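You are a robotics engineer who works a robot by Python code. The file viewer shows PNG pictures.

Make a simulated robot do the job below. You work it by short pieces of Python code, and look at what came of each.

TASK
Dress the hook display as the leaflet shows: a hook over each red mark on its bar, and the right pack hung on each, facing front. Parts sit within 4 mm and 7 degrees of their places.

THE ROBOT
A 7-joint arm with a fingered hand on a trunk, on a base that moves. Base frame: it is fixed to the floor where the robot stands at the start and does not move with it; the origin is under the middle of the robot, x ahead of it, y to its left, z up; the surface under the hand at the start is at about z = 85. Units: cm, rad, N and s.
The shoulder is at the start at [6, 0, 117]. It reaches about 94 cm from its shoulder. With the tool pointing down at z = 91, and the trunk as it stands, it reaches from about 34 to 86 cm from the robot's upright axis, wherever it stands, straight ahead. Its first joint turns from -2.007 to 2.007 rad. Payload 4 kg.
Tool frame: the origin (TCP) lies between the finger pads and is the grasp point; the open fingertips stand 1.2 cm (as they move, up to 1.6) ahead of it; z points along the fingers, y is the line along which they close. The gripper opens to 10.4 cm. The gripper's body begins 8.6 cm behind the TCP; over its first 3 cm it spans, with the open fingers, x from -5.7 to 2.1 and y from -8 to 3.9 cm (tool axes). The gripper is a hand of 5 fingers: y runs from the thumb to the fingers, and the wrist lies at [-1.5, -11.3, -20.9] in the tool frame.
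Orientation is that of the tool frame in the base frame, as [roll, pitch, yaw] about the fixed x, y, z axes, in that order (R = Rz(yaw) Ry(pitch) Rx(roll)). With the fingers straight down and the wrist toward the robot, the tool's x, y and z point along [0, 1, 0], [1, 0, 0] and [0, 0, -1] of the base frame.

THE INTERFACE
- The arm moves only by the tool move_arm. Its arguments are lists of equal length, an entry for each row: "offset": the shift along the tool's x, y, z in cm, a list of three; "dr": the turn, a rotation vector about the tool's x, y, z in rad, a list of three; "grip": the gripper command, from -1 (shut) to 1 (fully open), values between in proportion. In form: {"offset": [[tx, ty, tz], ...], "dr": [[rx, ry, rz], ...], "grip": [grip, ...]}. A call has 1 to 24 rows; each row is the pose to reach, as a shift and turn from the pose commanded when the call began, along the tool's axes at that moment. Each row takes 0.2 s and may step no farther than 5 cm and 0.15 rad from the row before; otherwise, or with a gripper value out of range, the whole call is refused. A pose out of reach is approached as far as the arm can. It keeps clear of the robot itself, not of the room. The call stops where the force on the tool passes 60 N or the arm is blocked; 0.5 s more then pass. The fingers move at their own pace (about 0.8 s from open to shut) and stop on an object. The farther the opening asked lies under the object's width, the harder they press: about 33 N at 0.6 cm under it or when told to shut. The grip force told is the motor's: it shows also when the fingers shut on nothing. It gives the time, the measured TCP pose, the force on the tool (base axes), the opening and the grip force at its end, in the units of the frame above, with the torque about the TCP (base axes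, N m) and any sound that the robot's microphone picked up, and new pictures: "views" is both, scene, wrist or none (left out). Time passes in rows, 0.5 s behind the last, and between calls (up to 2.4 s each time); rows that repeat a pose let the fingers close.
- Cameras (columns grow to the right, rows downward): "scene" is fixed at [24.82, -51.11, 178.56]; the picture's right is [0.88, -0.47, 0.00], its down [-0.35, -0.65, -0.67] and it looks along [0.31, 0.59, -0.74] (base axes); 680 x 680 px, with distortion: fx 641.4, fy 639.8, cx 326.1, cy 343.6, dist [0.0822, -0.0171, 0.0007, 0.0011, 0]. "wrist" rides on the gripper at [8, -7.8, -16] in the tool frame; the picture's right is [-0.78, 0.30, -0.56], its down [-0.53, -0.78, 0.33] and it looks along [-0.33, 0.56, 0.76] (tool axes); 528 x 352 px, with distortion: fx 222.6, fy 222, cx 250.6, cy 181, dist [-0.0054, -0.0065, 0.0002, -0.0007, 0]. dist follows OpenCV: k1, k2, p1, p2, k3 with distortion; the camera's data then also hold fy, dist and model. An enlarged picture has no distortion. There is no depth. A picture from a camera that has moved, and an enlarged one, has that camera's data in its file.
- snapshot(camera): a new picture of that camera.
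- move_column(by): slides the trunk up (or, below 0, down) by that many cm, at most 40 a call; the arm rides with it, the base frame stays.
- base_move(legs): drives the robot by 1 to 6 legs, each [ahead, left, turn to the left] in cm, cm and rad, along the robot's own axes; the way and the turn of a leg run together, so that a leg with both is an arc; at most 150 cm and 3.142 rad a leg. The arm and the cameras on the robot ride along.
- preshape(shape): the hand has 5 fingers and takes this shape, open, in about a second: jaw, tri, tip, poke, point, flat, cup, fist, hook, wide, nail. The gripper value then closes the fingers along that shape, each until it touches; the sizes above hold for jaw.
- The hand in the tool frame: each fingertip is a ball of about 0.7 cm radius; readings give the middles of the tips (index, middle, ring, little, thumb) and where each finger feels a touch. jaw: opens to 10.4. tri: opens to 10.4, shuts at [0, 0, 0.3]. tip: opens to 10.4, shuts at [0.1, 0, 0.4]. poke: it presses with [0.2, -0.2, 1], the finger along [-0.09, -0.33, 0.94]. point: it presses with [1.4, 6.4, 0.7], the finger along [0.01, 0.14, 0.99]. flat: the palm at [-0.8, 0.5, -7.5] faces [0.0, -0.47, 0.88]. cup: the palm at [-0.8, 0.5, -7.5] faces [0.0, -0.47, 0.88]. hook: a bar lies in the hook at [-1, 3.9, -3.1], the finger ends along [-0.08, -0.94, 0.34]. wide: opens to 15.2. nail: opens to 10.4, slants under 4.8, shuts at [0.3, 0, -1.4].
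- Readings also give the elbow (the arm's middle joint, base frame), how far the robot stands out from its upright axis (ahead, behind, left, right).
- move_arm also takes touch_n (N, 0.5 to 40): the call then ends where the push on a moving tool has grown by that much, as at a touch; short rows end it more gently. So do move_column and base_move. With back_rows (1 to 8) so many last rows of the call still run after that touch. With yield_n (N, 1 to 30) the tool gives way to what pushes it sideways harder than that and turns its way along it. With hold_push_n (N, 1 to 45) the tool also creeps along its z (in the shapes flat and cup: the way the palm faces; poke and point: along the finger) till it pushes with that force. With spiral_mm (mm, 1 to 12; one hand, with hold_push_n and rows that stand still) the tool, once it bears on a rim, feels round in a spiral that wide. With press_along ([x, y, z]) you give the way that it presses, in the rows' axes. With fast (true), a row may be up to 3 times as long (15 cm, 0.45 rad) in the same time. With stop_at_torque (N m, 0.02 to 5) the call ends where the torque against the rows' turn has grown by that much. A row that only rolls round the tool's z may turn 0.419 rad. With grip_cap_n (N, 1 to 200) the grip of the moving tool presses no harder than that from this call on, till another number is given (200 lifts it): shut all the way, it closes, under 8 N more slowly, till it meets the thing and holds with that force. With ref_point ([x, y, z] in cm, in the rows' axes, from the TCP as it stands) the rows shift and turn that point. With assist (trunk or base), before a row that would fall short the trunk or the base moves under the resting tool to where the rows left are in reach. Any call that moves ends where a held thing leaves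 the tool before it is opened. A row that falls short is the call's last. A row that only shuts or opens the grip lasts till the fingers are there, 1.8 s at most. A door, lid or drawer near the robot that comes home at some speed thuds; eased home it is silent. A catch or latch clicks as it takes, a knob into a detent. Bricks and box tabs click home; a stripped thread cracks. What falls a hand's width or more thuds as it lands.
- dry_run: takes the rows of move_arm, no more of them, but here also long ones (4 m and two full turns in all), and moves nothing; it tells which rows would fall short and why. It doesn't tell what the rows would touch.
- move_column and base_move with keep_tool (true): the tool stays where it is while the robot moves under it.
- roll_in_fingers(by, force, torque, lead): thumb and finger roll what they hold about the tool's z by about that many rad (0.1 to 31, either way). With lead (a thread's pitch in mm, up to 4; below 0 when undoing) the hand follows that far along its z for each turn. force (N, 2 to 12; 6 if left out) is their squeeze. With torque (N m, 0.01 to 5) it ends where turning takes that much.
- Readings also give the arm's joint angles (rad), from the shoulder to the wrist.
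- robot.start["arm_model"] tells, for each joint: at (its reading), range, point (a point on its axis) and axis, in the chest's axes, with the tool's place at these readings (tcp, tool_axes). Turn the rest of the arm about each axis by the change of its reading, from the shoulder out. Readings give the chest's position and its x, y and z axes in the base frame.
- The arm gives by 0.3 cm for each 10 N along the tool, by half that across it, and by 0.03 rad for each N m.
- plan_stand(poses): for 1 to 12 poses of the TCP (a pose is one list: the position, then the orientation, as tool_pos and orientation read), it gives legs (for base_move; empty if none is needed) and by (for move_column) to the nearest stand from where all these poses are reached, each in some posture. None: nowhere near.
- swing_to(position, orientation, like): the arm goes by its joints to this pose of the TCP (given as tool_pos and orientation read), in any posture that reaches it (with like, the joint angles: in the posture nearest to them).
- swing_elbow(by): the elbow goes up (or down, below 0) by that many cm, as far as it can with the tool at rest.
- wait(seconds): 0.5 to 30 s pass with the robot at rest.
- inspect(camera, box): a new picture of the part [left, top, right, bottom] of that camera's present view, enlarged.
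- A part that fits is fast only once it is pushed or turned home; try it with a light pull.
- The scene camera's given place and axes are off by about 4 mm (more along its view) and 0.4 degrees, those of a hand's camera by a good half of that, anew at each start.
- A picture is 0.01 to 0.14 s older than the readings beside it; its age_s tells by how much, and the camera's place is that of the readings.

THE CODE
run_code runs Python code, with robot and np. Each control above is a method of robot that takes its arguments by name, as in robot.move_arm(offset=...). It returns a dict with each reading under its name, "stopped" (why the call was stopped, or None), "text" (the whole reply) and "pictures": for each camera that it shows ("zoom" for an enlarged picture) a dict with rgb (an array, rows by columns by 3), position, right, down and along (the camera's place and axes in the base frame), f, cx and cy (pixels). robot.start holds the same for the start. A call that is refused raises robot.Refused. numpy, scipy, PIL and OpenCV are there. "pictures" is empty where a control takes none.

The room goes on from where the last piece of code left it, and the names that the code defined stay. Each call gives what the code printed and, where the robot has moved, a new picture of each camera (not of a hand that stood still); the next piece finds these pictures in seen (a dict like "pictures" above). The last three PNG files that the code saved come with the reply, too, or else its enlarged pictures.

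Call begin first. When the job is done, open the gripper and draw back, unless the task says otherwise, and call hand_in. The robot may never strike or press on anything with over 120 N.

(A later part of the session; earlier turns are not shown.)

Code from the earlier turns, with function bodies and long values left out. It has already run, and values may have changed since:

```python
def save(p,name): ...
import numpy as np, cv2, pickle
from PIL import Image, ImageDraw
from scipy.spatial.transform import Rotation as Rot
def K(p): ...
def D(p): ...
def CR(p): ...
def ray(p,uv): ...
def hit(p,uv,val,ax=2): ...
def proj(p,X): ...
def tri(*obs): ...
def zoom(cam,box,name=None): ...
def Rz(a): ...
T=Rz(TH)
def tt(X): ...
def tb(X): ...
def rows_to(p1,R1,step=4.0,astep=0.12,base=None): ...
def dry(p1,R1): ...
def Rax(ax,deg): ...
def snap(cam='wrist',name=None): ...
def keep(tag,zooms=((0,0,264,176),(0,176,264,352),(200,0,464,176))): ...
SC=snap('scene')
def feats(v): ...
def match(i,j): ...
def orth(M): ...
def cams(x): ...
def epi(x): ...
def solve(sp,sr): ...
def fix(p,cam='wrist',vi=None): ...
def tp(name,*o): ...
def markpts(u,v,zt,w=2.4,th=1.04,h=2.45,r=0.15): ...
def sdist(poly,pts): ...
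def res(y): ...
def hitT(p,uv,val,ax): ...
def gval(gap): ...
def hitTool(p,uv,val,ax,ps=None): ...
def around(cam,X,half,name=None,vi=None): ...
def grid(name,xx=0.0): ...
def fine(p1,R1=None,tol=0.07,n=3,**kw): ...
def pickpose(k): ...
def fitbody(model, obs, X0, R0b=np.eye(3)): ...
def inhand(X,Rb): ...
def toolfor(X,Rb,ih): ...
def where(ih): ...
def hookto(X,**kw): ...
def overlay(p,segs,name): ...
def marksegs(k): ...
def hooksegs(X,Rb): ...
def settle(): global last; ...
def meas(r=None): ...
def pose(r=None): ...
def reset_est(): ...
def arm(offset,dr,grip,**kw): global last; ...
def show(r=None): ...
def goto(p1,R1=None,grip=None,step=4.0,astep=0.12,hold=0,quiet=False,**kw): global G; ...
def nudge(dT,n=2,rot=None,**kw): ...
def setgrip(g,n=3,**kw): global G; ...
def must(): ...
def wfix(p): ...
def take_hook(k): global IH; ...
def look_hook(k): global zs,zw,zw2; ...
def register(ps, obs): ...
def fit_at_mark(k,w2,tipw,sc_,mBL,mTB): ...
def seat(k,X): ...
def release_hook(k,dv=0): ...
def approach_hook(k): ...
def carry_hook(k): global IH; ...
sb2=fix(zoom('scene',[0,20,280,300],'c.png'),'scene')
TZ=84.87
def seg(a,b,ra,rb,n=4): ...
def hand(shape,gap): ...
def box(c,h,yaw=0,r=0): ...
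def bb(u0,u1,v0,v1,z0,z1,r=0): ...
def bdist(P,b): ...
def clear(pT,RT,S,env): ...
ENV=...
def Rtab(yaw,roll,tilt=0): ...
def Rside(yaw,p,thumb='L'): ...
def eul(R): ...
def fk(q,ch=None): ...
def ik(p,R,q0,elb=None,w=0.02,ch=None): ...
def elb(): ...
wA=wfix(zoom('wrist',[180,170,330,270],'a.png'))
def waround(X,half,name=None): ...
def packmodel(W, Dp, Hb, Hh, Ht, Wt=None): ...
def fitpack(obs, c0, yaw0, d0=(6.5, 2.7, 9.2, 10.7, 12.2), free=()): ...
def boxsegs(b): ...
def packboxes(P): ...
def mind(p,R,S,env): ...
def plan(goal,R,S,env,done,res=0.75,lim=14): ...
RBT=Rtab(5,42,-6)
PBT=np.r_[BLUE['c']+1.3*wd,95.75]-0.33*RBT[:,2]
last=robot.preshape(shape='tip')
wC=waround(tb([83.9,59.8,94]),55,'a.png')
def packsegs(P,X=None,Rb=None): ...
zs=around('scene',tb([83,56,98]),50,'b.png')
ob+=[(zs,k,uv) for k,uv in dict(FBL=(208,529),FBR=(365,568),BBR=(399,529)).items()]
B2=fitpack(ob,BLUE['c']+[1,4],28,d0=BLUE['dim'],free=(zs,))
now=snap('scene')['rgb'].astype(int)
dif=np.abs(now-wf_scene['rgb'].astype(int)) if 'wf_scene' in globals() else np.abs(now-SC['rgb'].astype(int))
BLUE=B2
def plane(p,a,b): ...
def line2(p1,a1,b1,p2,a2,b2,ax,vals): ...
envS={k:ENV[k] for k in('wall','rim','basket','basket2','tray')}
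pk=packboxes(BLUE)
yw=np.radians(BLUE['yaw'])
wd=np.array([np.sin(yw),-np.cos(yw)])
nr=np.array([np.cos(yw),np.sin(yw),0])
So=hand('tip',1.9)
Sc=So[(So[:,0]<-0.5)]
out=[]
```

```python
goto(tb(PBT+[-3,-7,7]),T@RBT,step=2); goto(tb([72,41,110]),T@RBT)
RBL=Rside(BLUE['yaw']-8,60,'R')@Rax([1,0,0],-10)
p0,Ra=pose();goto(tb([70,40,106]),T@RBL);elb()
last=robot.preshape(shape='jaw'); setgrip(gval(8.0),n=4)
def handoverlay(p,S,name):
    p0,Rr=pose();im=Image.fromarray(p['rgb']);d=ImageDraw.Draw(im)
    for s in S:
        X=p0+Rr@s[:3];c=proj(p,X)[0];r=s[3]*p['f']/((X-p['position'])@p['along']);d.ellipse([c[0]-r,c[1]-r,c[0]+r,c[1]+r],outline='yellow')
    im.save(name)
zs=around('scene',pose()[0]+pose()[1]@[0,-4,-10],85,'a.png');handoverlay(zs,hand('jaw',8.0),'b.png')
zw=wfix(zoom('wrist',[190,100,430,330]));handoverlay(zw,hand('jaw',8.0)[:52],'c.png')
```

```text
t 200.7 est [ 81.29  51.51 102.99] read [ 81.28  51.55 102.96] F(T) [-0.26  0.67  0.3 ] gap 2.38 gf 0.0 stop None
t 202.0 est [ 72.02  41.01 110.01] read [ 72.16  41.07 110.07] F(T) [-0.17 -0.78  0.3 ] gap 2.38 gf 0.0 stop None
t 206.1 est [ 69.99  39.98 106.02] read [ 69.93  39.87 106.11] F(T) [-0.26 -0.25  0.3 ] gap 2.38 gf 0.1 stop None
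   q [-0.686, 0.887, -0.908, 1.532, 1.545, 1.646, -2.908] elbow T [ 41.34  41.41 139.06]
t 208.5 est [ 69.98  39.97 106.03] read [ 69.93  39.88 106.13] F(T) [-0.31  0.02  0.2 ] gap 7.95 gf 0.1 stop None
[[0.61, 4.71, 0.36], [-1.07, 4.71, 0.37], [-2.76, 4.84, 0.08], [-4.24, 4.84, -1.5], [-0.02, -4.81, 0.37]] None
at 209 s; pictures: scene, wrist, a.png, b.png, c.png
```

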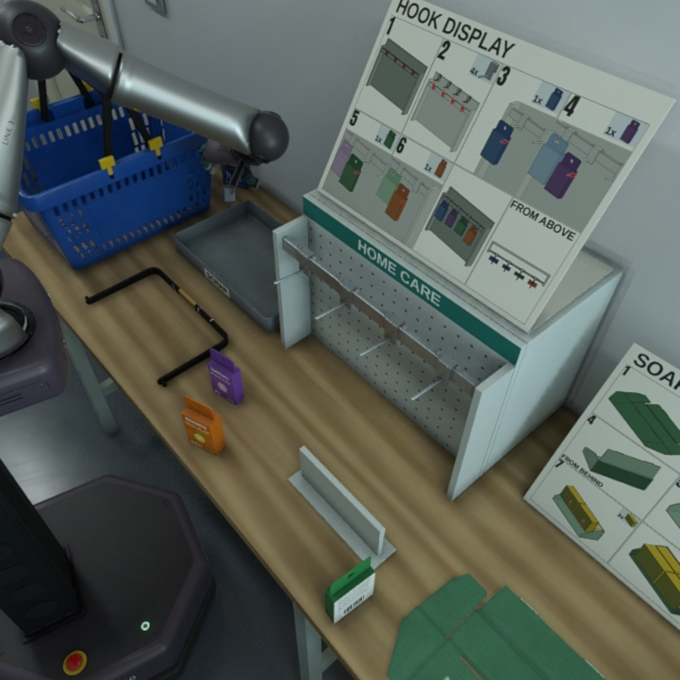

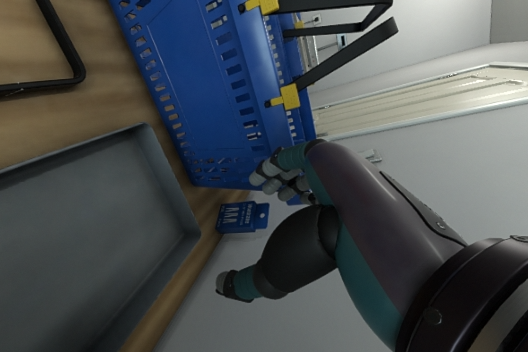

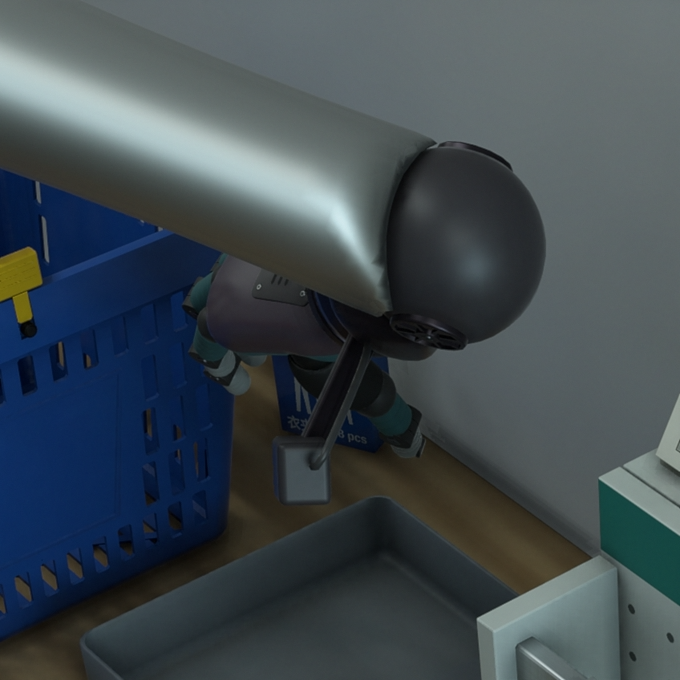

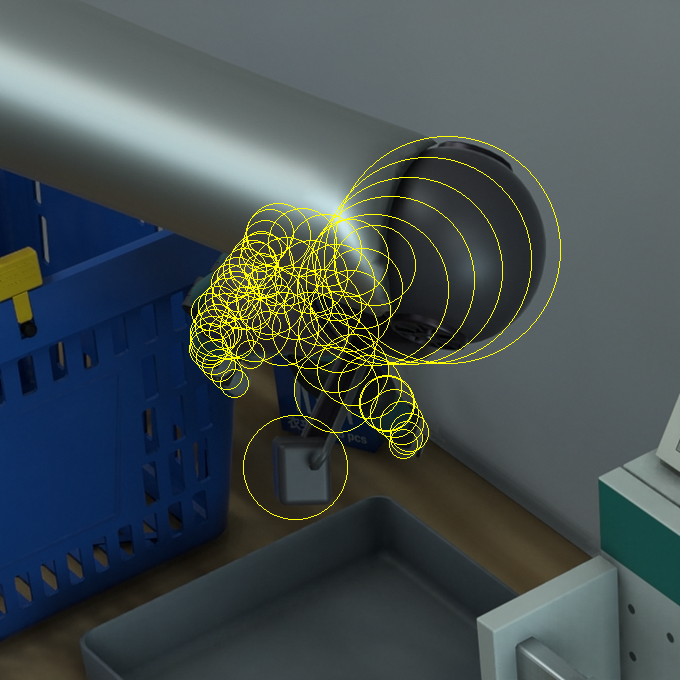

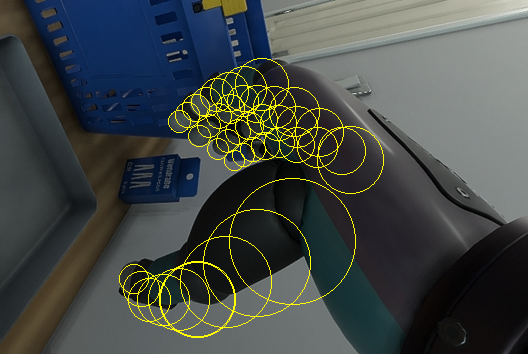

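```python
def hand(shape,gap):
    g=gap/2+0.7;S=[]
    mp=-3.3-0.35*g; ip=-1.3-0.8*g
    S+=seg((0,-g,0.3),(0,ip,-1.7),.75,.95,3)+seg((0,ip,-1.7),(0.3,mp,-5.3),.95,1.25,3)+seg((0.3,mp+.3,-5.8),(0.4,-3.2,-9),1.6,1.9,3)
    xs=[0.9,-0.9,-2.6,-4.3]; tips={'tip':[0],'tri':[0.85,-0.85],'jaw':[0.6,-1.1,-2.8,-4.3]}[shape]
    for i,x0 in enumerate(xs):
        m=(x0+0.3*(i==0),2.9,-7.4)
        if i<len(tips):
            b=[1.3,3.3,2.8,1.0][i]*(1-0.1*g);zt=[.4,.4,.05,-1.5][i]
            dip=(tips[i],g+0.55*b,zt-1.7); pip=((x0+tips[i])/2,max(g*0.8+b+0.3,2.9),[-3.6,-3.6,-3.8,-4.8][i])
            S+=seg((tips[i],g,zt),dip,.7,.8,3)+seg(dip,pip,.8,.95,2)[1:]+seg(pip,m,.95,1.1,3)[1:]
        else:
            S+=seg((x0,-0.7,-5.4),(x0,0.3,-3.1),.7,.85,3)+seg((x0,0.3,-3.1),(x0,3.1,-2.7),.85,.9,3)+seg((x0,3.1,-2.7),m,.9,1.1)
    for x0 in (-4.2,-2.5,-0.8,0.8): S+=seg((x0,2.2,-7.9),(x0*0.7-0.45,-4.3,-11.2),1.55,1.8,5)
    S+=seg((-1.5,-5.8,-13.4),(-1.5,-11.3,-20.9),3.3,4.2,5)+[(8,-7.8,-16,2.0),(4,-7.5,-15.5,1.5)]
    return np.array(S)
def stack(env): return [np.array([b[i] for b in env.values()]) for i in range(4)]
def fastd(P,r,E):
    q=np.abs(np.einsum('nbi,bij->nbj',P[:,None]-E[0],E[2]))-E[1]+E[3][:,None]
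    return (np.linalg.norm(np.maximum(q,0),axis=2)+np.minimum(q.max(2),0)-E[3]-r[:,None]).min()
ES,EP=stack(envS),stack(pk);S=hand('jaw',8.2)
cB=np.r_[BLUE['c'],0];wl=np.r_[-wd,0]
def ways(y):
    R=Rside(BLUE['yaw']+y[0]*10,60+y[1]*10,'R')@Rax([1,0,0],y[2]*10)
    p=cB+[0,0,92.5+y[3]*.5]-0.37*R[:,2]+0.25*R[:,0]+nr*y[4]*.3
    W=[(p,R)]
    for j in range(3):
        z=y[5+6*j:11+6*j];W.append((W[-1][0]+z[:3]*2,Rot.from_rotvec(z[3:]*0.12).as_matrix()@W[-1][1]))
    return W
def score(y,verbose=False):
    W=ways(y);ps=[];
    for (a,Ra),(b,Rb) in zip(W[:-1],W[1:]):
        w=Rot.from_matrix(Rb@Ra.T).as_rotvec();ts=np.linspace(0,1,7)
        Rs=Rot.from_rotvec(ts[:,None]*w).as_matrix()@Ra
        ps.append((a+ts[:,None]*(b-a))[:,None]+np.einsum('tij,nj->tni',Rs,S[:,:3]))
    P=np.concatenate(ps).reshape(-1,3);r=np.tile(S[:,3],21)
    ce,cp=fastd(P,r,ES),fastd(P,r,EP)
    p,R=W[0];mis=np.degrees(np.arccos(R[:,1]@wl))
    tips=p+np.array([[.6,4,.37],[-1.1,4,.37],[0,-4,.35]])@R.T
    dep=(tips-cB)@nr
    pen=max(0,mis-9)*0.08+np.maximum(np.abs(dep)-0.95,0).sum()*3+np.maximum(tips[:,2]-93.1,0).sum()*3+max(0,W[-1][0][1]-52)*.3+0.01*np.sum(y[[8,9,10,14,15,16,20,21,22]]**2)
    if verbose: print('env',ce,'pack',cp,'mis',mis,'dep',dep,tips[:,2])
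    return min(ce,cp*2.2)-pen
rng=np.random.default_rng(0)
def opt(y,it=45,n=60,sg=0.6):
    C=np.ones(len(y))*sg;best=(score(y),y)
    for i in range(it):
        Y=y+rng.normal(size=(n,len(y)))*C;s=np.array([score(a) for a in Y]);o=np.argsort(-s)[:n//5]
        if s[o[0]]>best[0]: best=(s[o[0]],Y[o[0]])
        C=0.75*C+0.25*np.sqrt(((Y[o]-y)**2).mean(0));y=Y[o].mean(0)
    return best
import time;t=time.time()
RES=[]
for y0 in ([-.6,.3,-.6,0,0, 0,0,3,0,0,0, 0,-3,0,0,0,0, -2,-4,0,0,0,0],[0,-1,0,0,0, -1,-.5,2,0,0,0, -1,-2,1,0,0,0, -2,-4,0,0,0,0]):
    b=opt(np.array(y0,float));RES.append(b);print(round(b[0],2),b[1][:5]);score(b[1],True)
    for p,R in ways(b[1]): print('  ',p,np.degrees(Rot.from_matrix(R@ways(b[1])[0][1].T).as_rotvec()))
print(time.time()-t)
```

```text
1.14 [-0.2   0.41 -0.39 -0.87  0.07]
env 1.2270306335018752 pack 0.5702399044045985 mis 3.51973271303927 dep [-0.72  0.8  -0.23] [91.94 92.68 91.73]
   [85.4  64.53 92.29] [0. 0. 0.]
   [85.96 64.11 98.02] [15.21  3.79 -6.28]
   [85.63 55.37 95.61] [25.03  4.46 -7.71]
   [81.48 47.27 93.4 ] [24.68  8.74 -6.14]
1.02 [ 0.03  0.18 -0.15 -0.82 -0.01]
env 1.1288079705759295 pack 0.5302602796045792 mis 1.6252312952678643 dep [-0.82  0.68 -0.17] [91.78 92.58 91.9 ]
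   [85.37 64.52 92.3 ] [0. 0. 0.]
   [83.92 63.67 95.76] [17.29  5.94  0.87]
   [83.74 56.13 95.26] [25.27  6.37 -6.39]
   [81.31 45.44 97.63] [21.75  0.84 -5.57]
34.6980996131897
at 209 s; pictures: none, as the robot has not moved
```

```python
WP=ways(RES[0][1])
for p,R in WP[::-1]:
    print(ik(tb(p),T@R,np.array(last['joint angles']),tb([45,35,135])))
setgrip(gval(8.3),n=2)
p,R=WP[3]; goto(tb(p+[-4,-2,7]),T@R,step=3,astep=0.08);elb()
goto(tb(p+[0,0,1]),T@R,step=2,touch_n=4);must();elb()
p,R=WP[2]; goto(tb(p+[-0.5,-1,0.3]),T@R,step=1.5,astep=0.05,touch_n=4);elb()
wC=waround(tb([85.7,64.7,91]),55); overlay(wC,packsegs(BLUE),'a.png'); zs=around('scene',tb([84,58,96]),50);overlay(zs,packsegs(BLUE),'b.png')
```

```text
(array([-0.29,  1.38, -0.3 ,  0.8 ,  1.58,  1.51, -2.6 ]), np.float64(0.009246823364134469), array([ 51.38,  31.58, 123.47]), array([ 80.3 ,  26.19, 104.5 ]))
(array([-0.35,  1.42, -0.16,  0.62,  1.52,  1.31, -2.49]), np.float64(0.012026391149662422), array([ 51.42,  33.58, 122.05]), array([ 82.8 ,  34.38, 106.58]))
(array([-0.45,  1.43,  0.04,  0.4 ,  1.11,  1.15, -2.2 ]), np.float64(0.017967986451395548), array([ 50.88,  36.98, 121.52]), array([ 83.65,  45.2 , 112.39]))
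(array([-0.52,  1.62,  0.11,  0.07,  0.71,  1.23, -2.05]), np.float64(0.14709488195289241), array([ 50.53,  39.33, 115.06]), array([ 83.68,  49.8 , 111.02]))
t 209.1 est [ 69.97  39.95 106.05] read [ 69.93  39.88 106.13] F(T) [ 0.36 -0.05 -0.23] gap 8.22 gf 0.1 stop None
[[0.55, 4.79, 0.42], [-1.16, 4.95, 0.38], [-2.7, 4.89, 0.03], [-4.23, 4.58, -1.41], [0.01, -5.0, 0.34]] None
t 210.6 est [ 77.47  45.27 100.37] read [ 77.42  45.29 100.19] F(T) [-0.9  0.1 -0.4] gap 8.28 gf 0.1 stop None
   q [-0.454, 1.199, -0.632, 1.114, 1.789, 1.714, -2.648] elbow T [ 48.66  36.67 129.66]
t 214.1 est [81.46 47.26 94.41] read [81.32 47.23 94.46] F(T) [-0.56  0.23  0.  ] gap 8.28 gf 0.1 stop None
   q [-0.401, 1.393, -0.583, 0.843, 1.836, 1.628, -2.585] elbow T [ 50.94  35.44 122.77]
t 217.9 est [85.13 54.36 95.92] read [85.16 54.28 95.95] F(T) [ 0.59 -0.13 -0.1 ] gap 8.28 gf 0.1 stop None
   q [-0.463, 1.429, -0.557, 0.686, 1.888, 1.459, -2.505] elbow T [ 50.63  37.33 122.13]
at 218 s; pictures: scene, wrist, a.png, b.png
```

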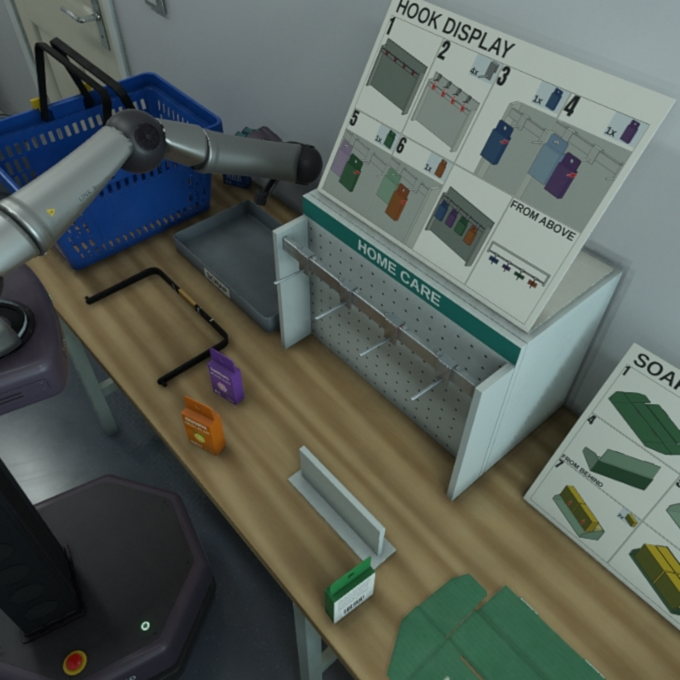

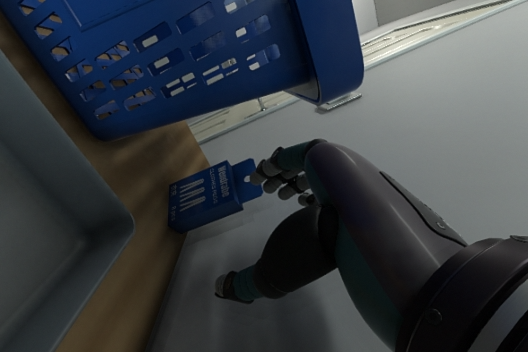

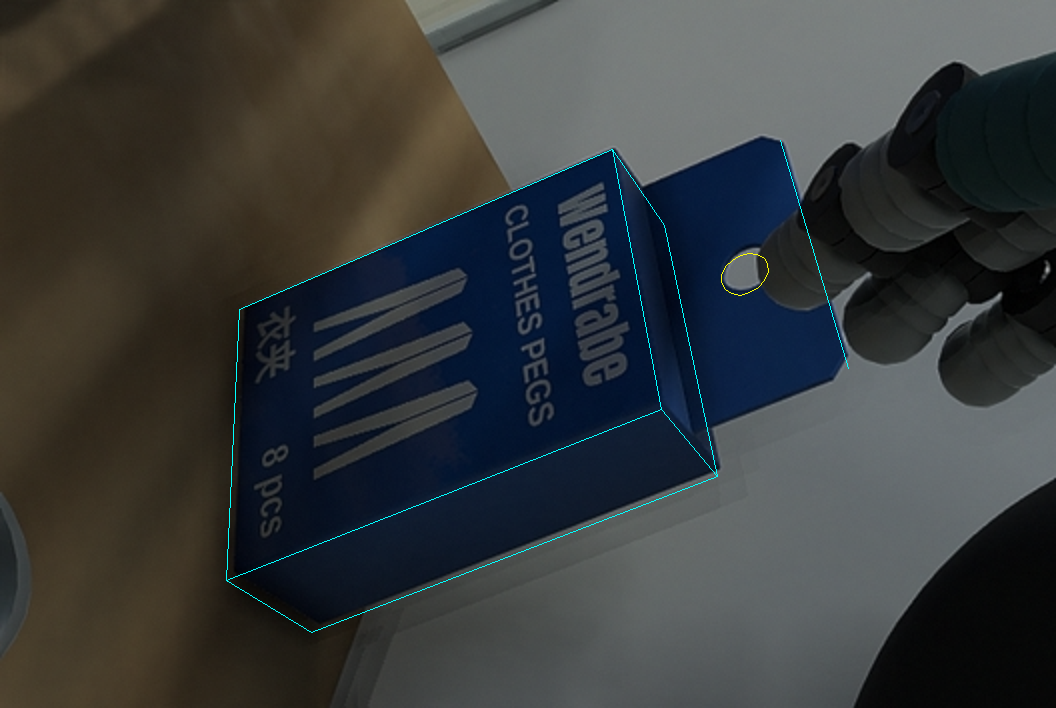

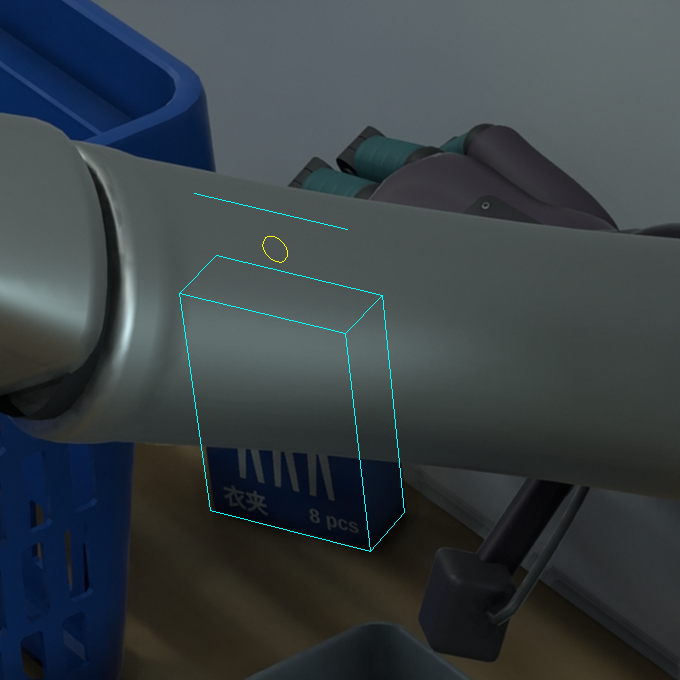

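```python
p,R=WP[3]; goto(tb(p+[-1,0,2]),T@R,step=2)
a=tb([2,3.5,0]);h=last['robot x, y, heading'][2];a=Rz(-h)@a
last=robot.base_move(legs=[[a[0],a[1],0]],keep_tool=True); reset_est(); show(); print(last['robot x, y, heading']);elb()
for p,R in WP[::-1]:
    print(ik(tb(p),T@R,np.array(last['joint angles']),tb([45,40,135])))
p,R=WP[2]; goto(tb(p+[-0.5,-1,0.3]),T@R,step=1.5,astep=0.05,touch_n=4);elb()
wC=waround(tb([85.7,64.7,91]),55); overlay(wC,packsegs(BLUE),'a.png')
```

```text
t 219.4 est [80.5  47.26 95.39] read [80.59 47.23 95.32] F(T) [-0.84 -0.53  0.3 ] gap 8.28 gf 0.0 stop None
t 221.0 est [80.36 47.02 95.48] read [80.36 47.02 95.48] F(T) [ 0.91 -0.51  0.3 ] gap 8.28 gf 0.1 stop None
[5.54, 35.63, 0.006]
   q [-0.394, 1.325, -0.604, 1.019, 1.808, 1.693, -2.695] elbow T [ 52.23  38.6  126.15]
(array([-0.3 ,  1.36, -0.43,  0.9 ,  1.67,  1.6 , -2.68]), np.float64(0.008375671745352446), array([ 53.16,  35.33, 124.62]), array([ 80.3 ,  26.19, 104.5 ]))
(array([-0.36,  1.37, -0.31,  0.78,  1.65,  1.4 , -2.6 ]), np.float64(0.008841448206425288), array([ 52.93,  37.44, 124.54]), array([ 82.81,  34.38, 106.58]))
(array([-0.46,  1.31, -0.13,  0.67,  1.32,  1.18, -2.38]), np.float64(0.00806110235097593), array([ 51.93,  40.37, 126.34]), array([ 83.66,  45.21, 112.39]))
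(array([-0.49,  1.4 , -0.03,  0.54,  0.93,  1.11, -2.3 ]), np.float64(0.01186833682838824), array([ 52.22,  41.64, 123.57]), array([ 83.84,  49.84, 111.02]))
t 224.9 est [85.12 54.44 95.91] read [85.12 54.51 95.91] F(T) [ 0.15 -0.24  0.  ] gap 8.28 gf 0.1 stop None
   q [-0.456, 1.379, -0.562, 0.841, 1.878, 1.517, -2.604] elbow T [ 52.41  40.77 124.24]
at 225 s; pictures: scene, wrist, a.png
```

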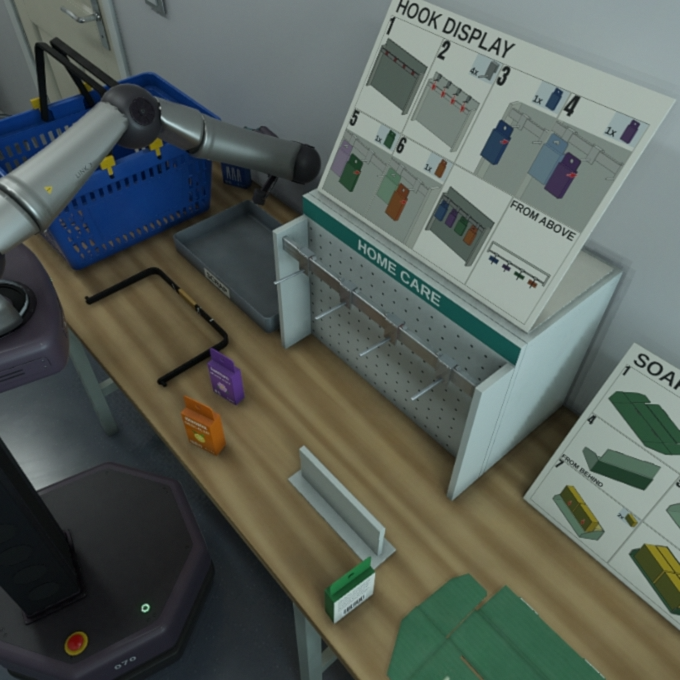

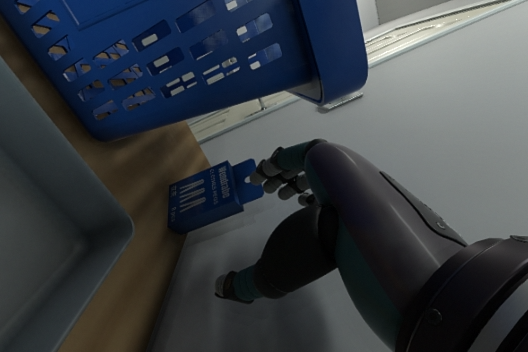

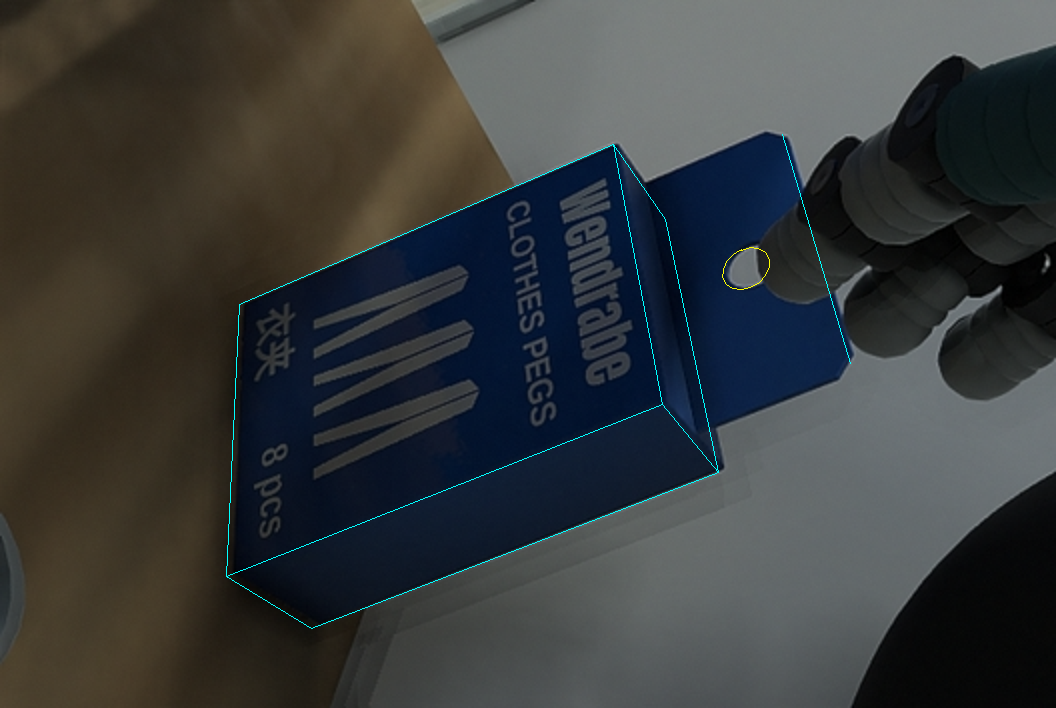

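```python
def lerp(A,B,t): return A[0]+t*(B[0]-A[0]),Rot.from_rotvec(t*Rot.from_matrix(B[1]@A[1].T).as_rotvec()).as_matrix()@A[1]
def report(W,n=5):
    for A,B in zip(W[:-1],W[1:]):
        for t in np.linspace(0,1,n+1)[1:]:
            p,R=lerp(A,B,t);c=clear(p,R,S,dict(envS,**pk));print(p,{k:c[k] for k in('wall','rim','basket2','tab','body')})
cur=(tt(pose()[0]),T.T@pose()[1])
W2b=(WP[2][0]+[0,1.0,1.2],WP[2][1])
report([cur,W2b,WP[1],WP[0]])
```

```text
[85.22 54.83 96.09] {'wall': 1.9, 'rim': 3.4, 'basket2': 4.9, 'tab': 3.1, 'body': 4.4}
[85.32 55.22 96.27] {'wall': 1.8, 'rim': 3.1, 'basket2': 4.9, 'tab': 2.8, 'body': 4.3}
[85.43 55.6  96.45] {'wall': 1.7, 'rim': 2.8, 'basket2': 4.8, 'tab': 2.6, 'body': 4.3}
[85.53 55.99 96.63] {'wall': 1.6, 'rim': 2.6, 'basket2': 4.8, 'tab': 2.4, 'body': 4.3}
[85.63 56.37 96.81] {'wall': 1.5, 'rim': 2.3, 'basket2': 4.8, 'tab': 2.3, 'body': 4.4}
[85.69 57.92 97.05] {'wall': 1.4, 'rim': 1.6, 'basket2': 4.3, 'tab': 1.9, 'body': 4.2}
[85.76 59.47 97.3 ] {'wall': 1.4, 'rim': 1.3, 'basket2': 3.7, 'tab': 1.7, 'body': 4.1}
[85.83 61.01 97.54] {'wall': 1.3, 'rim': 1.3, 'basket2': 3.5, 'tab': 1.3, 'body': 3.9}
[85.89 62.56 97.78] {'wall': 1.3, 'rim': 1.2, 'basket2': 3.6, 'tab': 1.1, 'body': 2.8}
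[85.96 64.11 98.02] {'wall': 1.2, 'rim': 1.2, 'basket2': 3.6, 'tab': 1.3, 'body': 2.1}
[85.85 64.19 96.88] {'wall': 1.2, 'rim': 1.5, 'basket2': 3.5, 'tab': 0.6, 'body': 1.4}
[85.74 64.28 95.73] {'wall': 1.2, 'rim': 2.0, 'basket2': 3.3, 'tab': 0.7, 'body': 1.0}
[85.62 64.36 94.58] {'wall': 1.2, 'rim': 2.1, 'basket2': 3.1, 'tab': 0.9, 'body': 0.8}
[85.51 64.45 93.43] {'wall': 1.2, 'rim': 2.0, 'basket2': 2.9, 'tab': 1.1, 'body': 0.6}
[85.4  64.53 92.29] {'wall': 1.3, 'rim': 1.7, 'basket2': 2.7, 'tab': 0.7, 'body': 0.7}
at 225 s; pictures: none, as the robot has not moved
```

```python
def slow(W,tn=3):
    goto(tb(W[0]),T@W[1],step=0.7,astep=0.02,touch_n=tn);must();elb()
slow(W2b);slow(lerp(W2b,WP[1],0.5));slow((WP[1][0]+[0,0.15,0],WP[1][1]))
wC=waround(tb([85.7,64.7,94]),70); overlay(wC,packsegs(BLUE),'a.png'); zs=around('scene',tb([83,58,102]),55,'b.png')
```

```text
t 226.6 est [85.65 56.41 96.74] read [85.71 56.49 96.61] F(T) [ 0.42  0.52 -1.  ] gap 8.28 gf 0.0 stop None
   q [-0.469, 1.379, -0.548, 0.805, 1.88, 1.485, -2.573] elbow T [ 52.09  40.73 124.39]
t 228.8 est [85.8  60.24 97.43] read [85.83 60.24 97.48] F(T) [0.38 0.32 0.3 ] gap 8.28 gf 0.1 stop None
   q [-0.539, 1.356, -0.569, 0.77, 1.824, 1.408, -2.499] elbow T [ 51.45  43.2  125.3 ]
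t 231.0 est [85.98 64.25 98.01] read [86.04 64.22 97.96] F(T) [0.89 0.31 0.  ] gap 8.28 gf 0.1 stop None
   q [-0.616, 1.36, -0.621, 0.707, 1.796, 1.335, -2.405] elbow T [ 50.64  45.99 125.02]
at 231 s; pictures: scene, wrist, a.png, b.png
```

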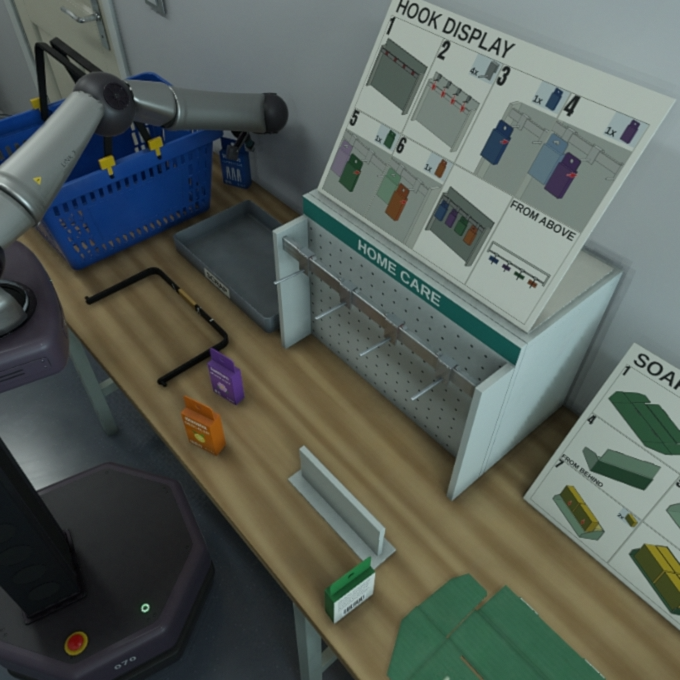

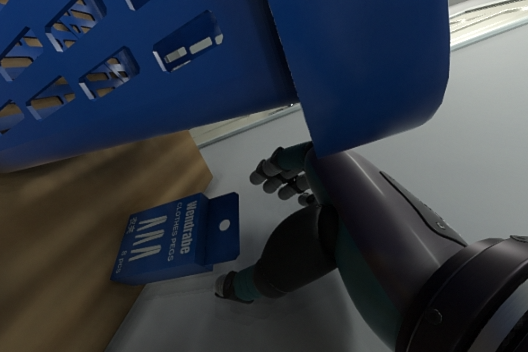

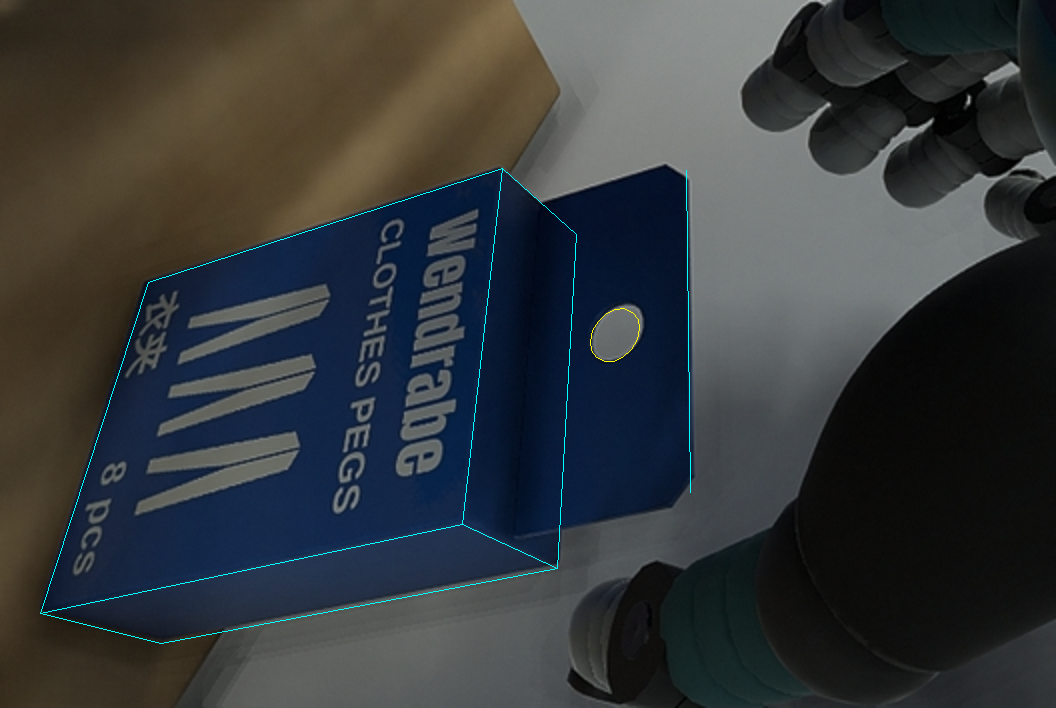

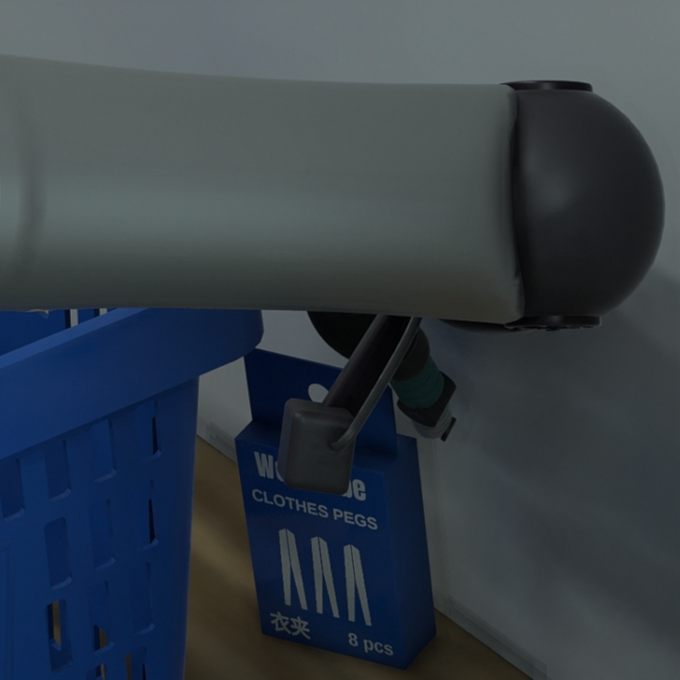

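```python
A=(WP[1][0]+[0,0.15,0],WP[1][1])
slow(lerp(A,WP[0],0.5));slow(WP[0])
wC=waround(tb([85.7,64.7,93]),85); overlay(wC,packsegs(BLUE),'a.png'); zs=around('scene',tb([84,62,96]),45,'b.png')
p0,Rr=pose();print([(tt(p0+Rr@t)-cB)@Rz(yw) for t in last['fingertips']])
```

```text
t 233.0 est [85.69 64.41 95.16] read [85.72 64.48 95.17] F(T) [-0.62 -0.48  0.3 ] gap 8.28 gf 0.1 stop None
   q [-0.642, 1.4, -0.672, 0.644, 1.707, 1.309, -2.389] elbow T [ 50.45  46.58 123.69]
t 235.2 est [85.39 64.55 92.27] read [85.37 64.63 92.15] F(T) [ 0.17 -0.14 -0.1 ] gap 8.28 gf 0.1 stop None
   q [-0.665, 1.452, -0.719, 0.567, 1.62, 1.285, -2.372] elbow T [ 50.38  47.79 121.87]
[array([-0.65,  4.82, 91.94]), array([ 0.87,  4.93, 92.74]), array([ 2.1 ,  4.8 , 93.72]), array([ 2.84,  4.37, 95.66]), array([-0.24, -4.97, 91.65])]
at 235 s; pictures: scene, wrist, a.png, b.png
```

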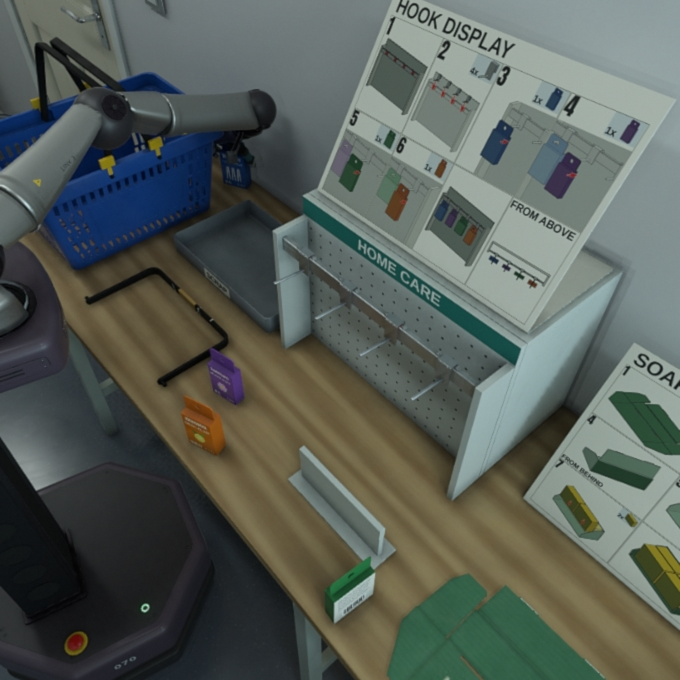

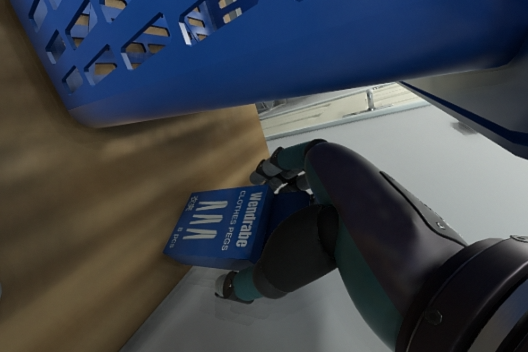

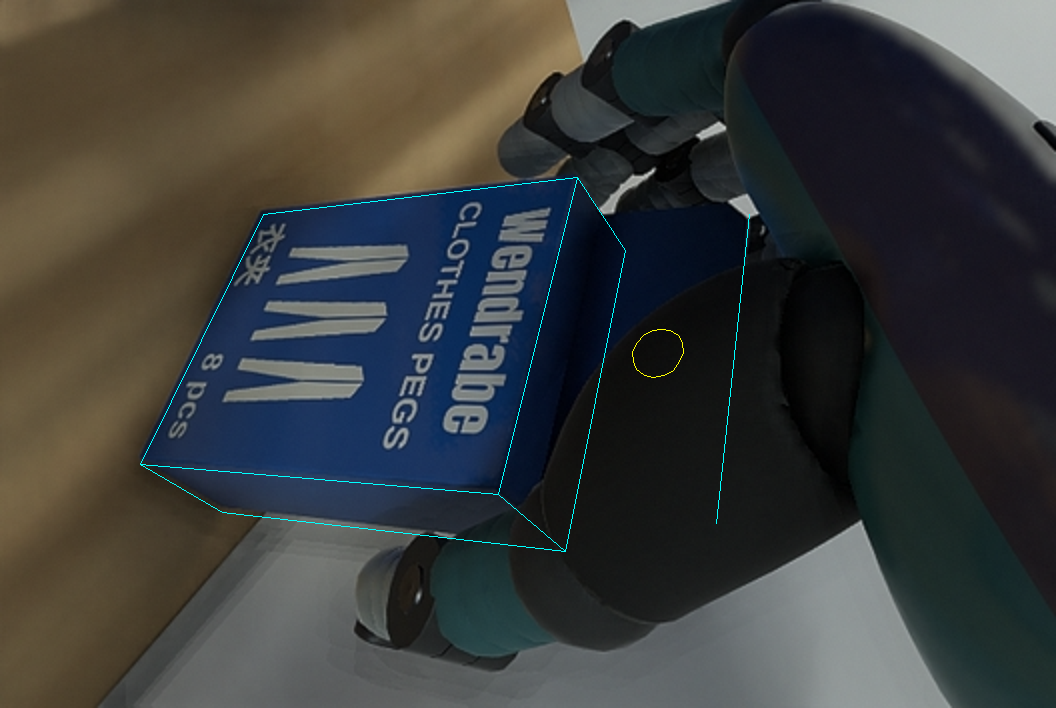

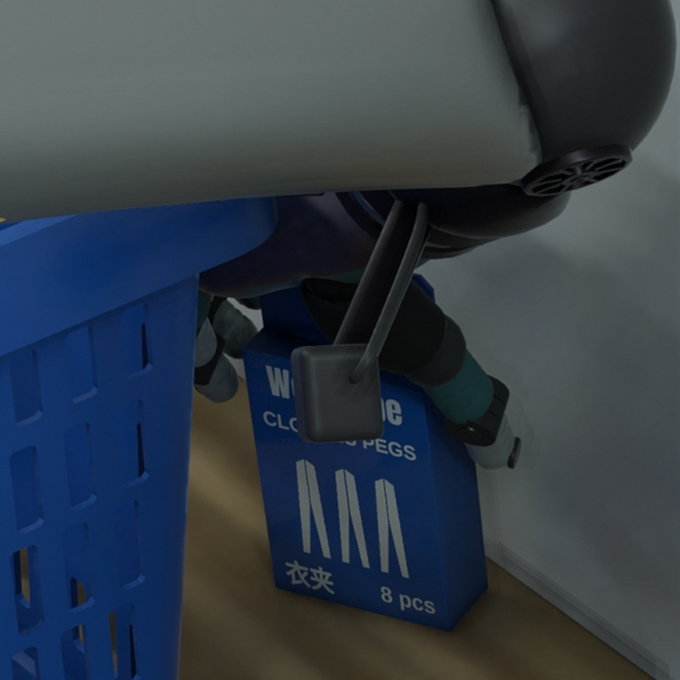

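```python
setgrip(gval(7.2),n=2,grip_cap_n=12)
setgrip(gval(5.7),n=5,grip_cap_n=12)
wC=waround(tb([85.7,64.7,93]),85); overlay(wC,packsegs(BLUE),'a.png'); zs=around('scene',tb([84,62,96]),45,'b.png')
```

```text
t 236.1 est [85.39 64.56 92.25] read [85.36 64.62 92.14] F(T) [-0.11  0.07 -0.25] gap 7.16 gf 0.1 stop None
[[0.54, 4.26, 0.45], [-1.09, 4.35, 0.45], [-2.76, 4.3, 0.06], [-4.17, 4.21, -1.23], [0.09, -4.5, 0.26]] None
t 238.0 est [85.39 64.57 92.23] read [85.37 64.61 92.13] F(T) [0.22 0.08 0.21] gap 5.9 gf 11.2 stop None
[[0.71, 3.72, 0.31], [-1.04, 3.8, 0.43], [-2.74, 3.15, 0.02], [-4.13, 3.36, -1.25], [0.01, -3.85, 0.3]] [[0.53, 3.23, 0.34], [-1.07, 3.32, 0.39], None, None, [0.09, -3.14, 0.32]]
at 238 s; pictures: scene, wrist, a.png, b.png
```

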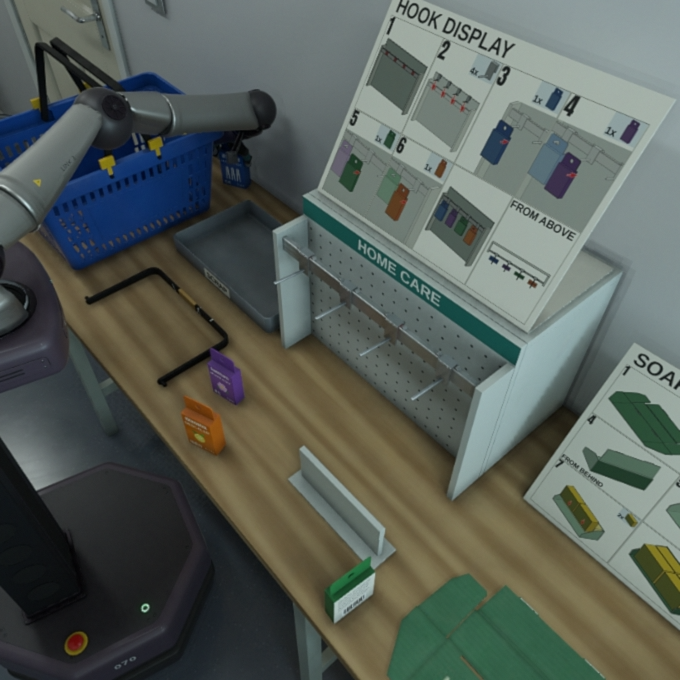

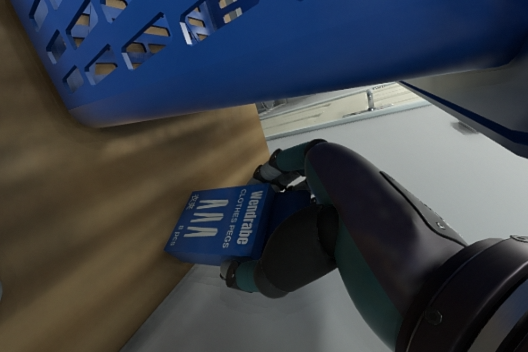

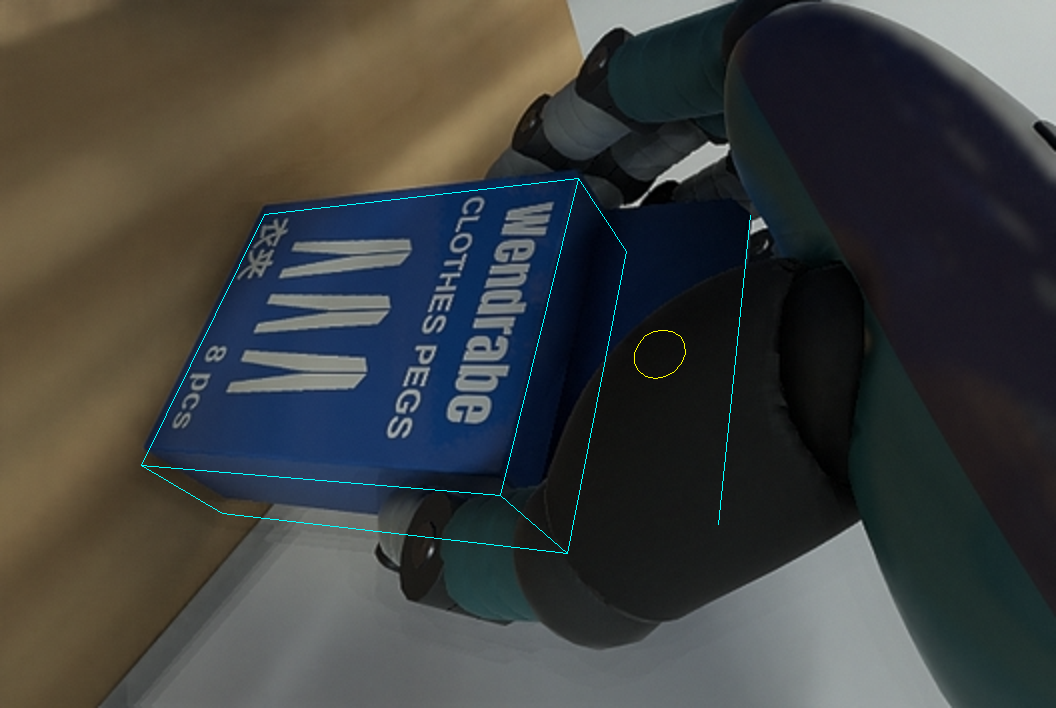

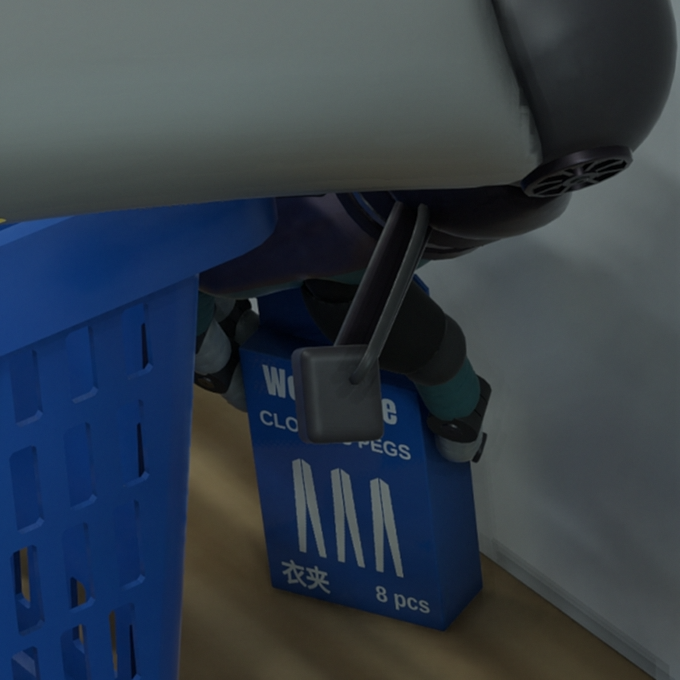

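```python
def packspheres(P):
    W,Dp,Hb,Hh,Ht=P['dim']
    return np.array([[a*(Dp/2-.1),b*(W/2-.1),z-Hh,.1] for a in(-1,1) for b in(-1,0,1) for z in(.1,Hb/2,Hb-.1)]+[[0,b*(W/2-.4),Ht-Hh-.1,.1] for b in (-1,0,1)])
Xp=np.r_[BLUE['c']+[-0.05,0.2],BLUE['z']+BLUE['dim'][3]];Rp=Rz(yw)
IH=inhand(Xp,Rp)
PS=packspheres(BLUE);PS[:,:3]=IH[0]+PS[:,:3]@IH[1].T
p0=tt(pose()[0]);R0_=T.T@pose()[1]
path=[(0,0,0.7),(0,-3,1.0),(0,-6,1.8),(0,-9,3.5),(-0.7,-13,5.5),(-5,-18,8),(-14,-24,10)]
prev=np.zeros(3)
for d in path:
    for t in (0.5,1):
        x_=prev+t*(np.array(d)-prev);print(x_,clear(p0+x_,R0_,hand('jaw',6.5),envS),clear(p0+x_,R0_,PS,{k:envS[k] for k in('wall','tray')}))
    prev=np.array(d)
```

```text
[0.   0.   0.35] {'wall': 1.6, 'rim': 1.7, 'basket': 5.2, 'basket2': 2.7, 'tray': 8.4} {'wall': 1.3, 'tray': 8.3}
[0.  0.  0.7] {'wall': 1.6, 'rim': 1.7, 'basket': 5.3, 'basket2': 2.7, 'tray': 8.6} {'wall': 1.3, 'tray': 8.3}
[ 0.   -1.5   0.85] {'wall': 1.6, 'rim': 2.0, 'basket': 5.4, 'basket2': 2.7, 'tray': 7.8} {'wall': 1.3, 'tray': 7.1}
[ 0. -3.  1.] {'wall': 1.6, 'rim': 2.5, 'basket': 5.4, 'basket2': 2.7, 'tray': 7.1} {'wall': 1.3, 'tray': 5.9}
[ 0.  -4.5  1.4] {'wall': 1.6, 'rim': 2.8, 'basket': 5.6, 'basket2': 2.7, 'tray': 6.6} {'wall': 1.3, 'tray': 4.9}
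[ 0.  -6.   1.8] {'wall': 1.6, 'rim': 2.7, 'basket': 5.8, 'basket2': 2.8, 'tray': 6.5} {'wall': 1.3, 'tray': 4.1}
[ 0.   -7.5   2.65] {'wall': 1.6, 'rim': 2.3, 'basket': 6.2, 'basket2': 3.2, 'tray': 7.0} {'wall': 1.3, 'tray': 3.7}
[ 0.  -9.   3.5] {'wall': 1.6, 'rim': 1.9, 'basket': 6.8, 'basket2': 4.0, 'tray': 7.7} {'wall': 1.3, 'tray': 2.8}
[ -0.35 -11.     4.5 ] {'wall': 1.9, 'rim': 2.1, 'basket': 7.5, 'basket2': 4.6, 'tray': 7.7} {'wall': 1.6, 'tray': 2.3}
[ -0.7 -13.    5.5] {'wall': 2.3, 'rim': 2.8, 'basket': 8.5, 'basket2': 5.3, 'tray': 8.1} {'wall': 2.0, 'tray': 1.9}
[ -2.85 -15.5    6.75] {'wall': 4.4, 'rim': 2.5, 'basket': 9.2, 'basket2': 5.3, 'tray': 9.3} {'wall': 4.1, 'tray': 3.1}
[ -5. -18.   8.] {'wall': 6.6, 'rim': 3.5, 'basket': 10.7, 'basket2': 6.7, 'tray': 10.4} {'wall': 6.3, 'tray': 4.3}
[ -9.5 -21.    9. ] {'wall': 11.1, 'rim': 6.4, 'basket': 12.8, 'basket2': 8.9, 'tray': 11.4} {'wall': 10.8, 'tray': 5.3}
[-14 -24  10] {'wall': 15.6, 'rim': 9.2, 'basket': 15.9, 'basket2': 11.9, 'tray': 12.4} {'wall': 15.3, 'tray': 6.3}
at 238 s; pictures: none, as the robot has not moved
```

```python
for d in path[:5]:
    goto(tb(p0+d),T@R0_,step=0.8,touch_n=4);must()
for d in path[5:]:
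    goto(tb(p0+d),T@R0_,step=2);must()
print(last['touch']);elb()
wC=waround(pose()[0]+[0,0,-2],85); overlay(wC,packsegs(BLUE,tt(pose()[0]+pose()[1]@IH[0]),T.T@pose()[1]@IH[1]),'a.png')
```

```text
t 238.8 est [85.39 64.57 92.92] read [85.42 64.57 92.88] F(T) [ 0.6   0.38 -0.7 ] gap 5.97 gf 12.3 stop None
t 240.5 est [85.4  61.58 93.24] read [85.47 61.69 93.32] F(T) [ 0.22 -0.87 -0.4 ] gap 5.97 gf 11.7 stop None
t 242.2 est [85.4  58.58 94.03] read [85.45 58.68 94.04] F(T) [-0.49  0.11 -1.1 ] gap 5.97 gf 12.2 stop None
t 244.0 est [85.37 55.55 95.75] read [85.28 55.47 95.86] F(T) [-0.2   0.04 -0.2 ] gap 5.97 gf 11.8 stop None
t 246.3 est [84.68 51.54 97.73] read [84.65 51.4  97.71] F(T) [ 0.36 -0.69  0.  ] gap 6.01 gf 11.8 stop None
t 247.6 est [ 80.39  46.54 100.24] read [ 80.4   46.39 100.28] F(T) [-0.64  0.35  0.2 ] gap 5.97 gf 12.2 stop None
t 249.3 est [ 71.35  40.56 102.25] read [ 71.13  40.54 102.37] F(T) [-0.02 -1.02 -0.3 ] gap 5.98 gf 11.9 stop None
[[0.4, 3.29, 0.38], [-1.08, 3.37, 0.42], None, None, [0.04, -3.16, 0.29]]
   q [-0.661, 0.965, -0.916, 1.511, 1.471, 1.63, -2.981] elbow T [ 44.88  44.61 137.53]
at 249 s; pictures: scene, wrist, a.png
```

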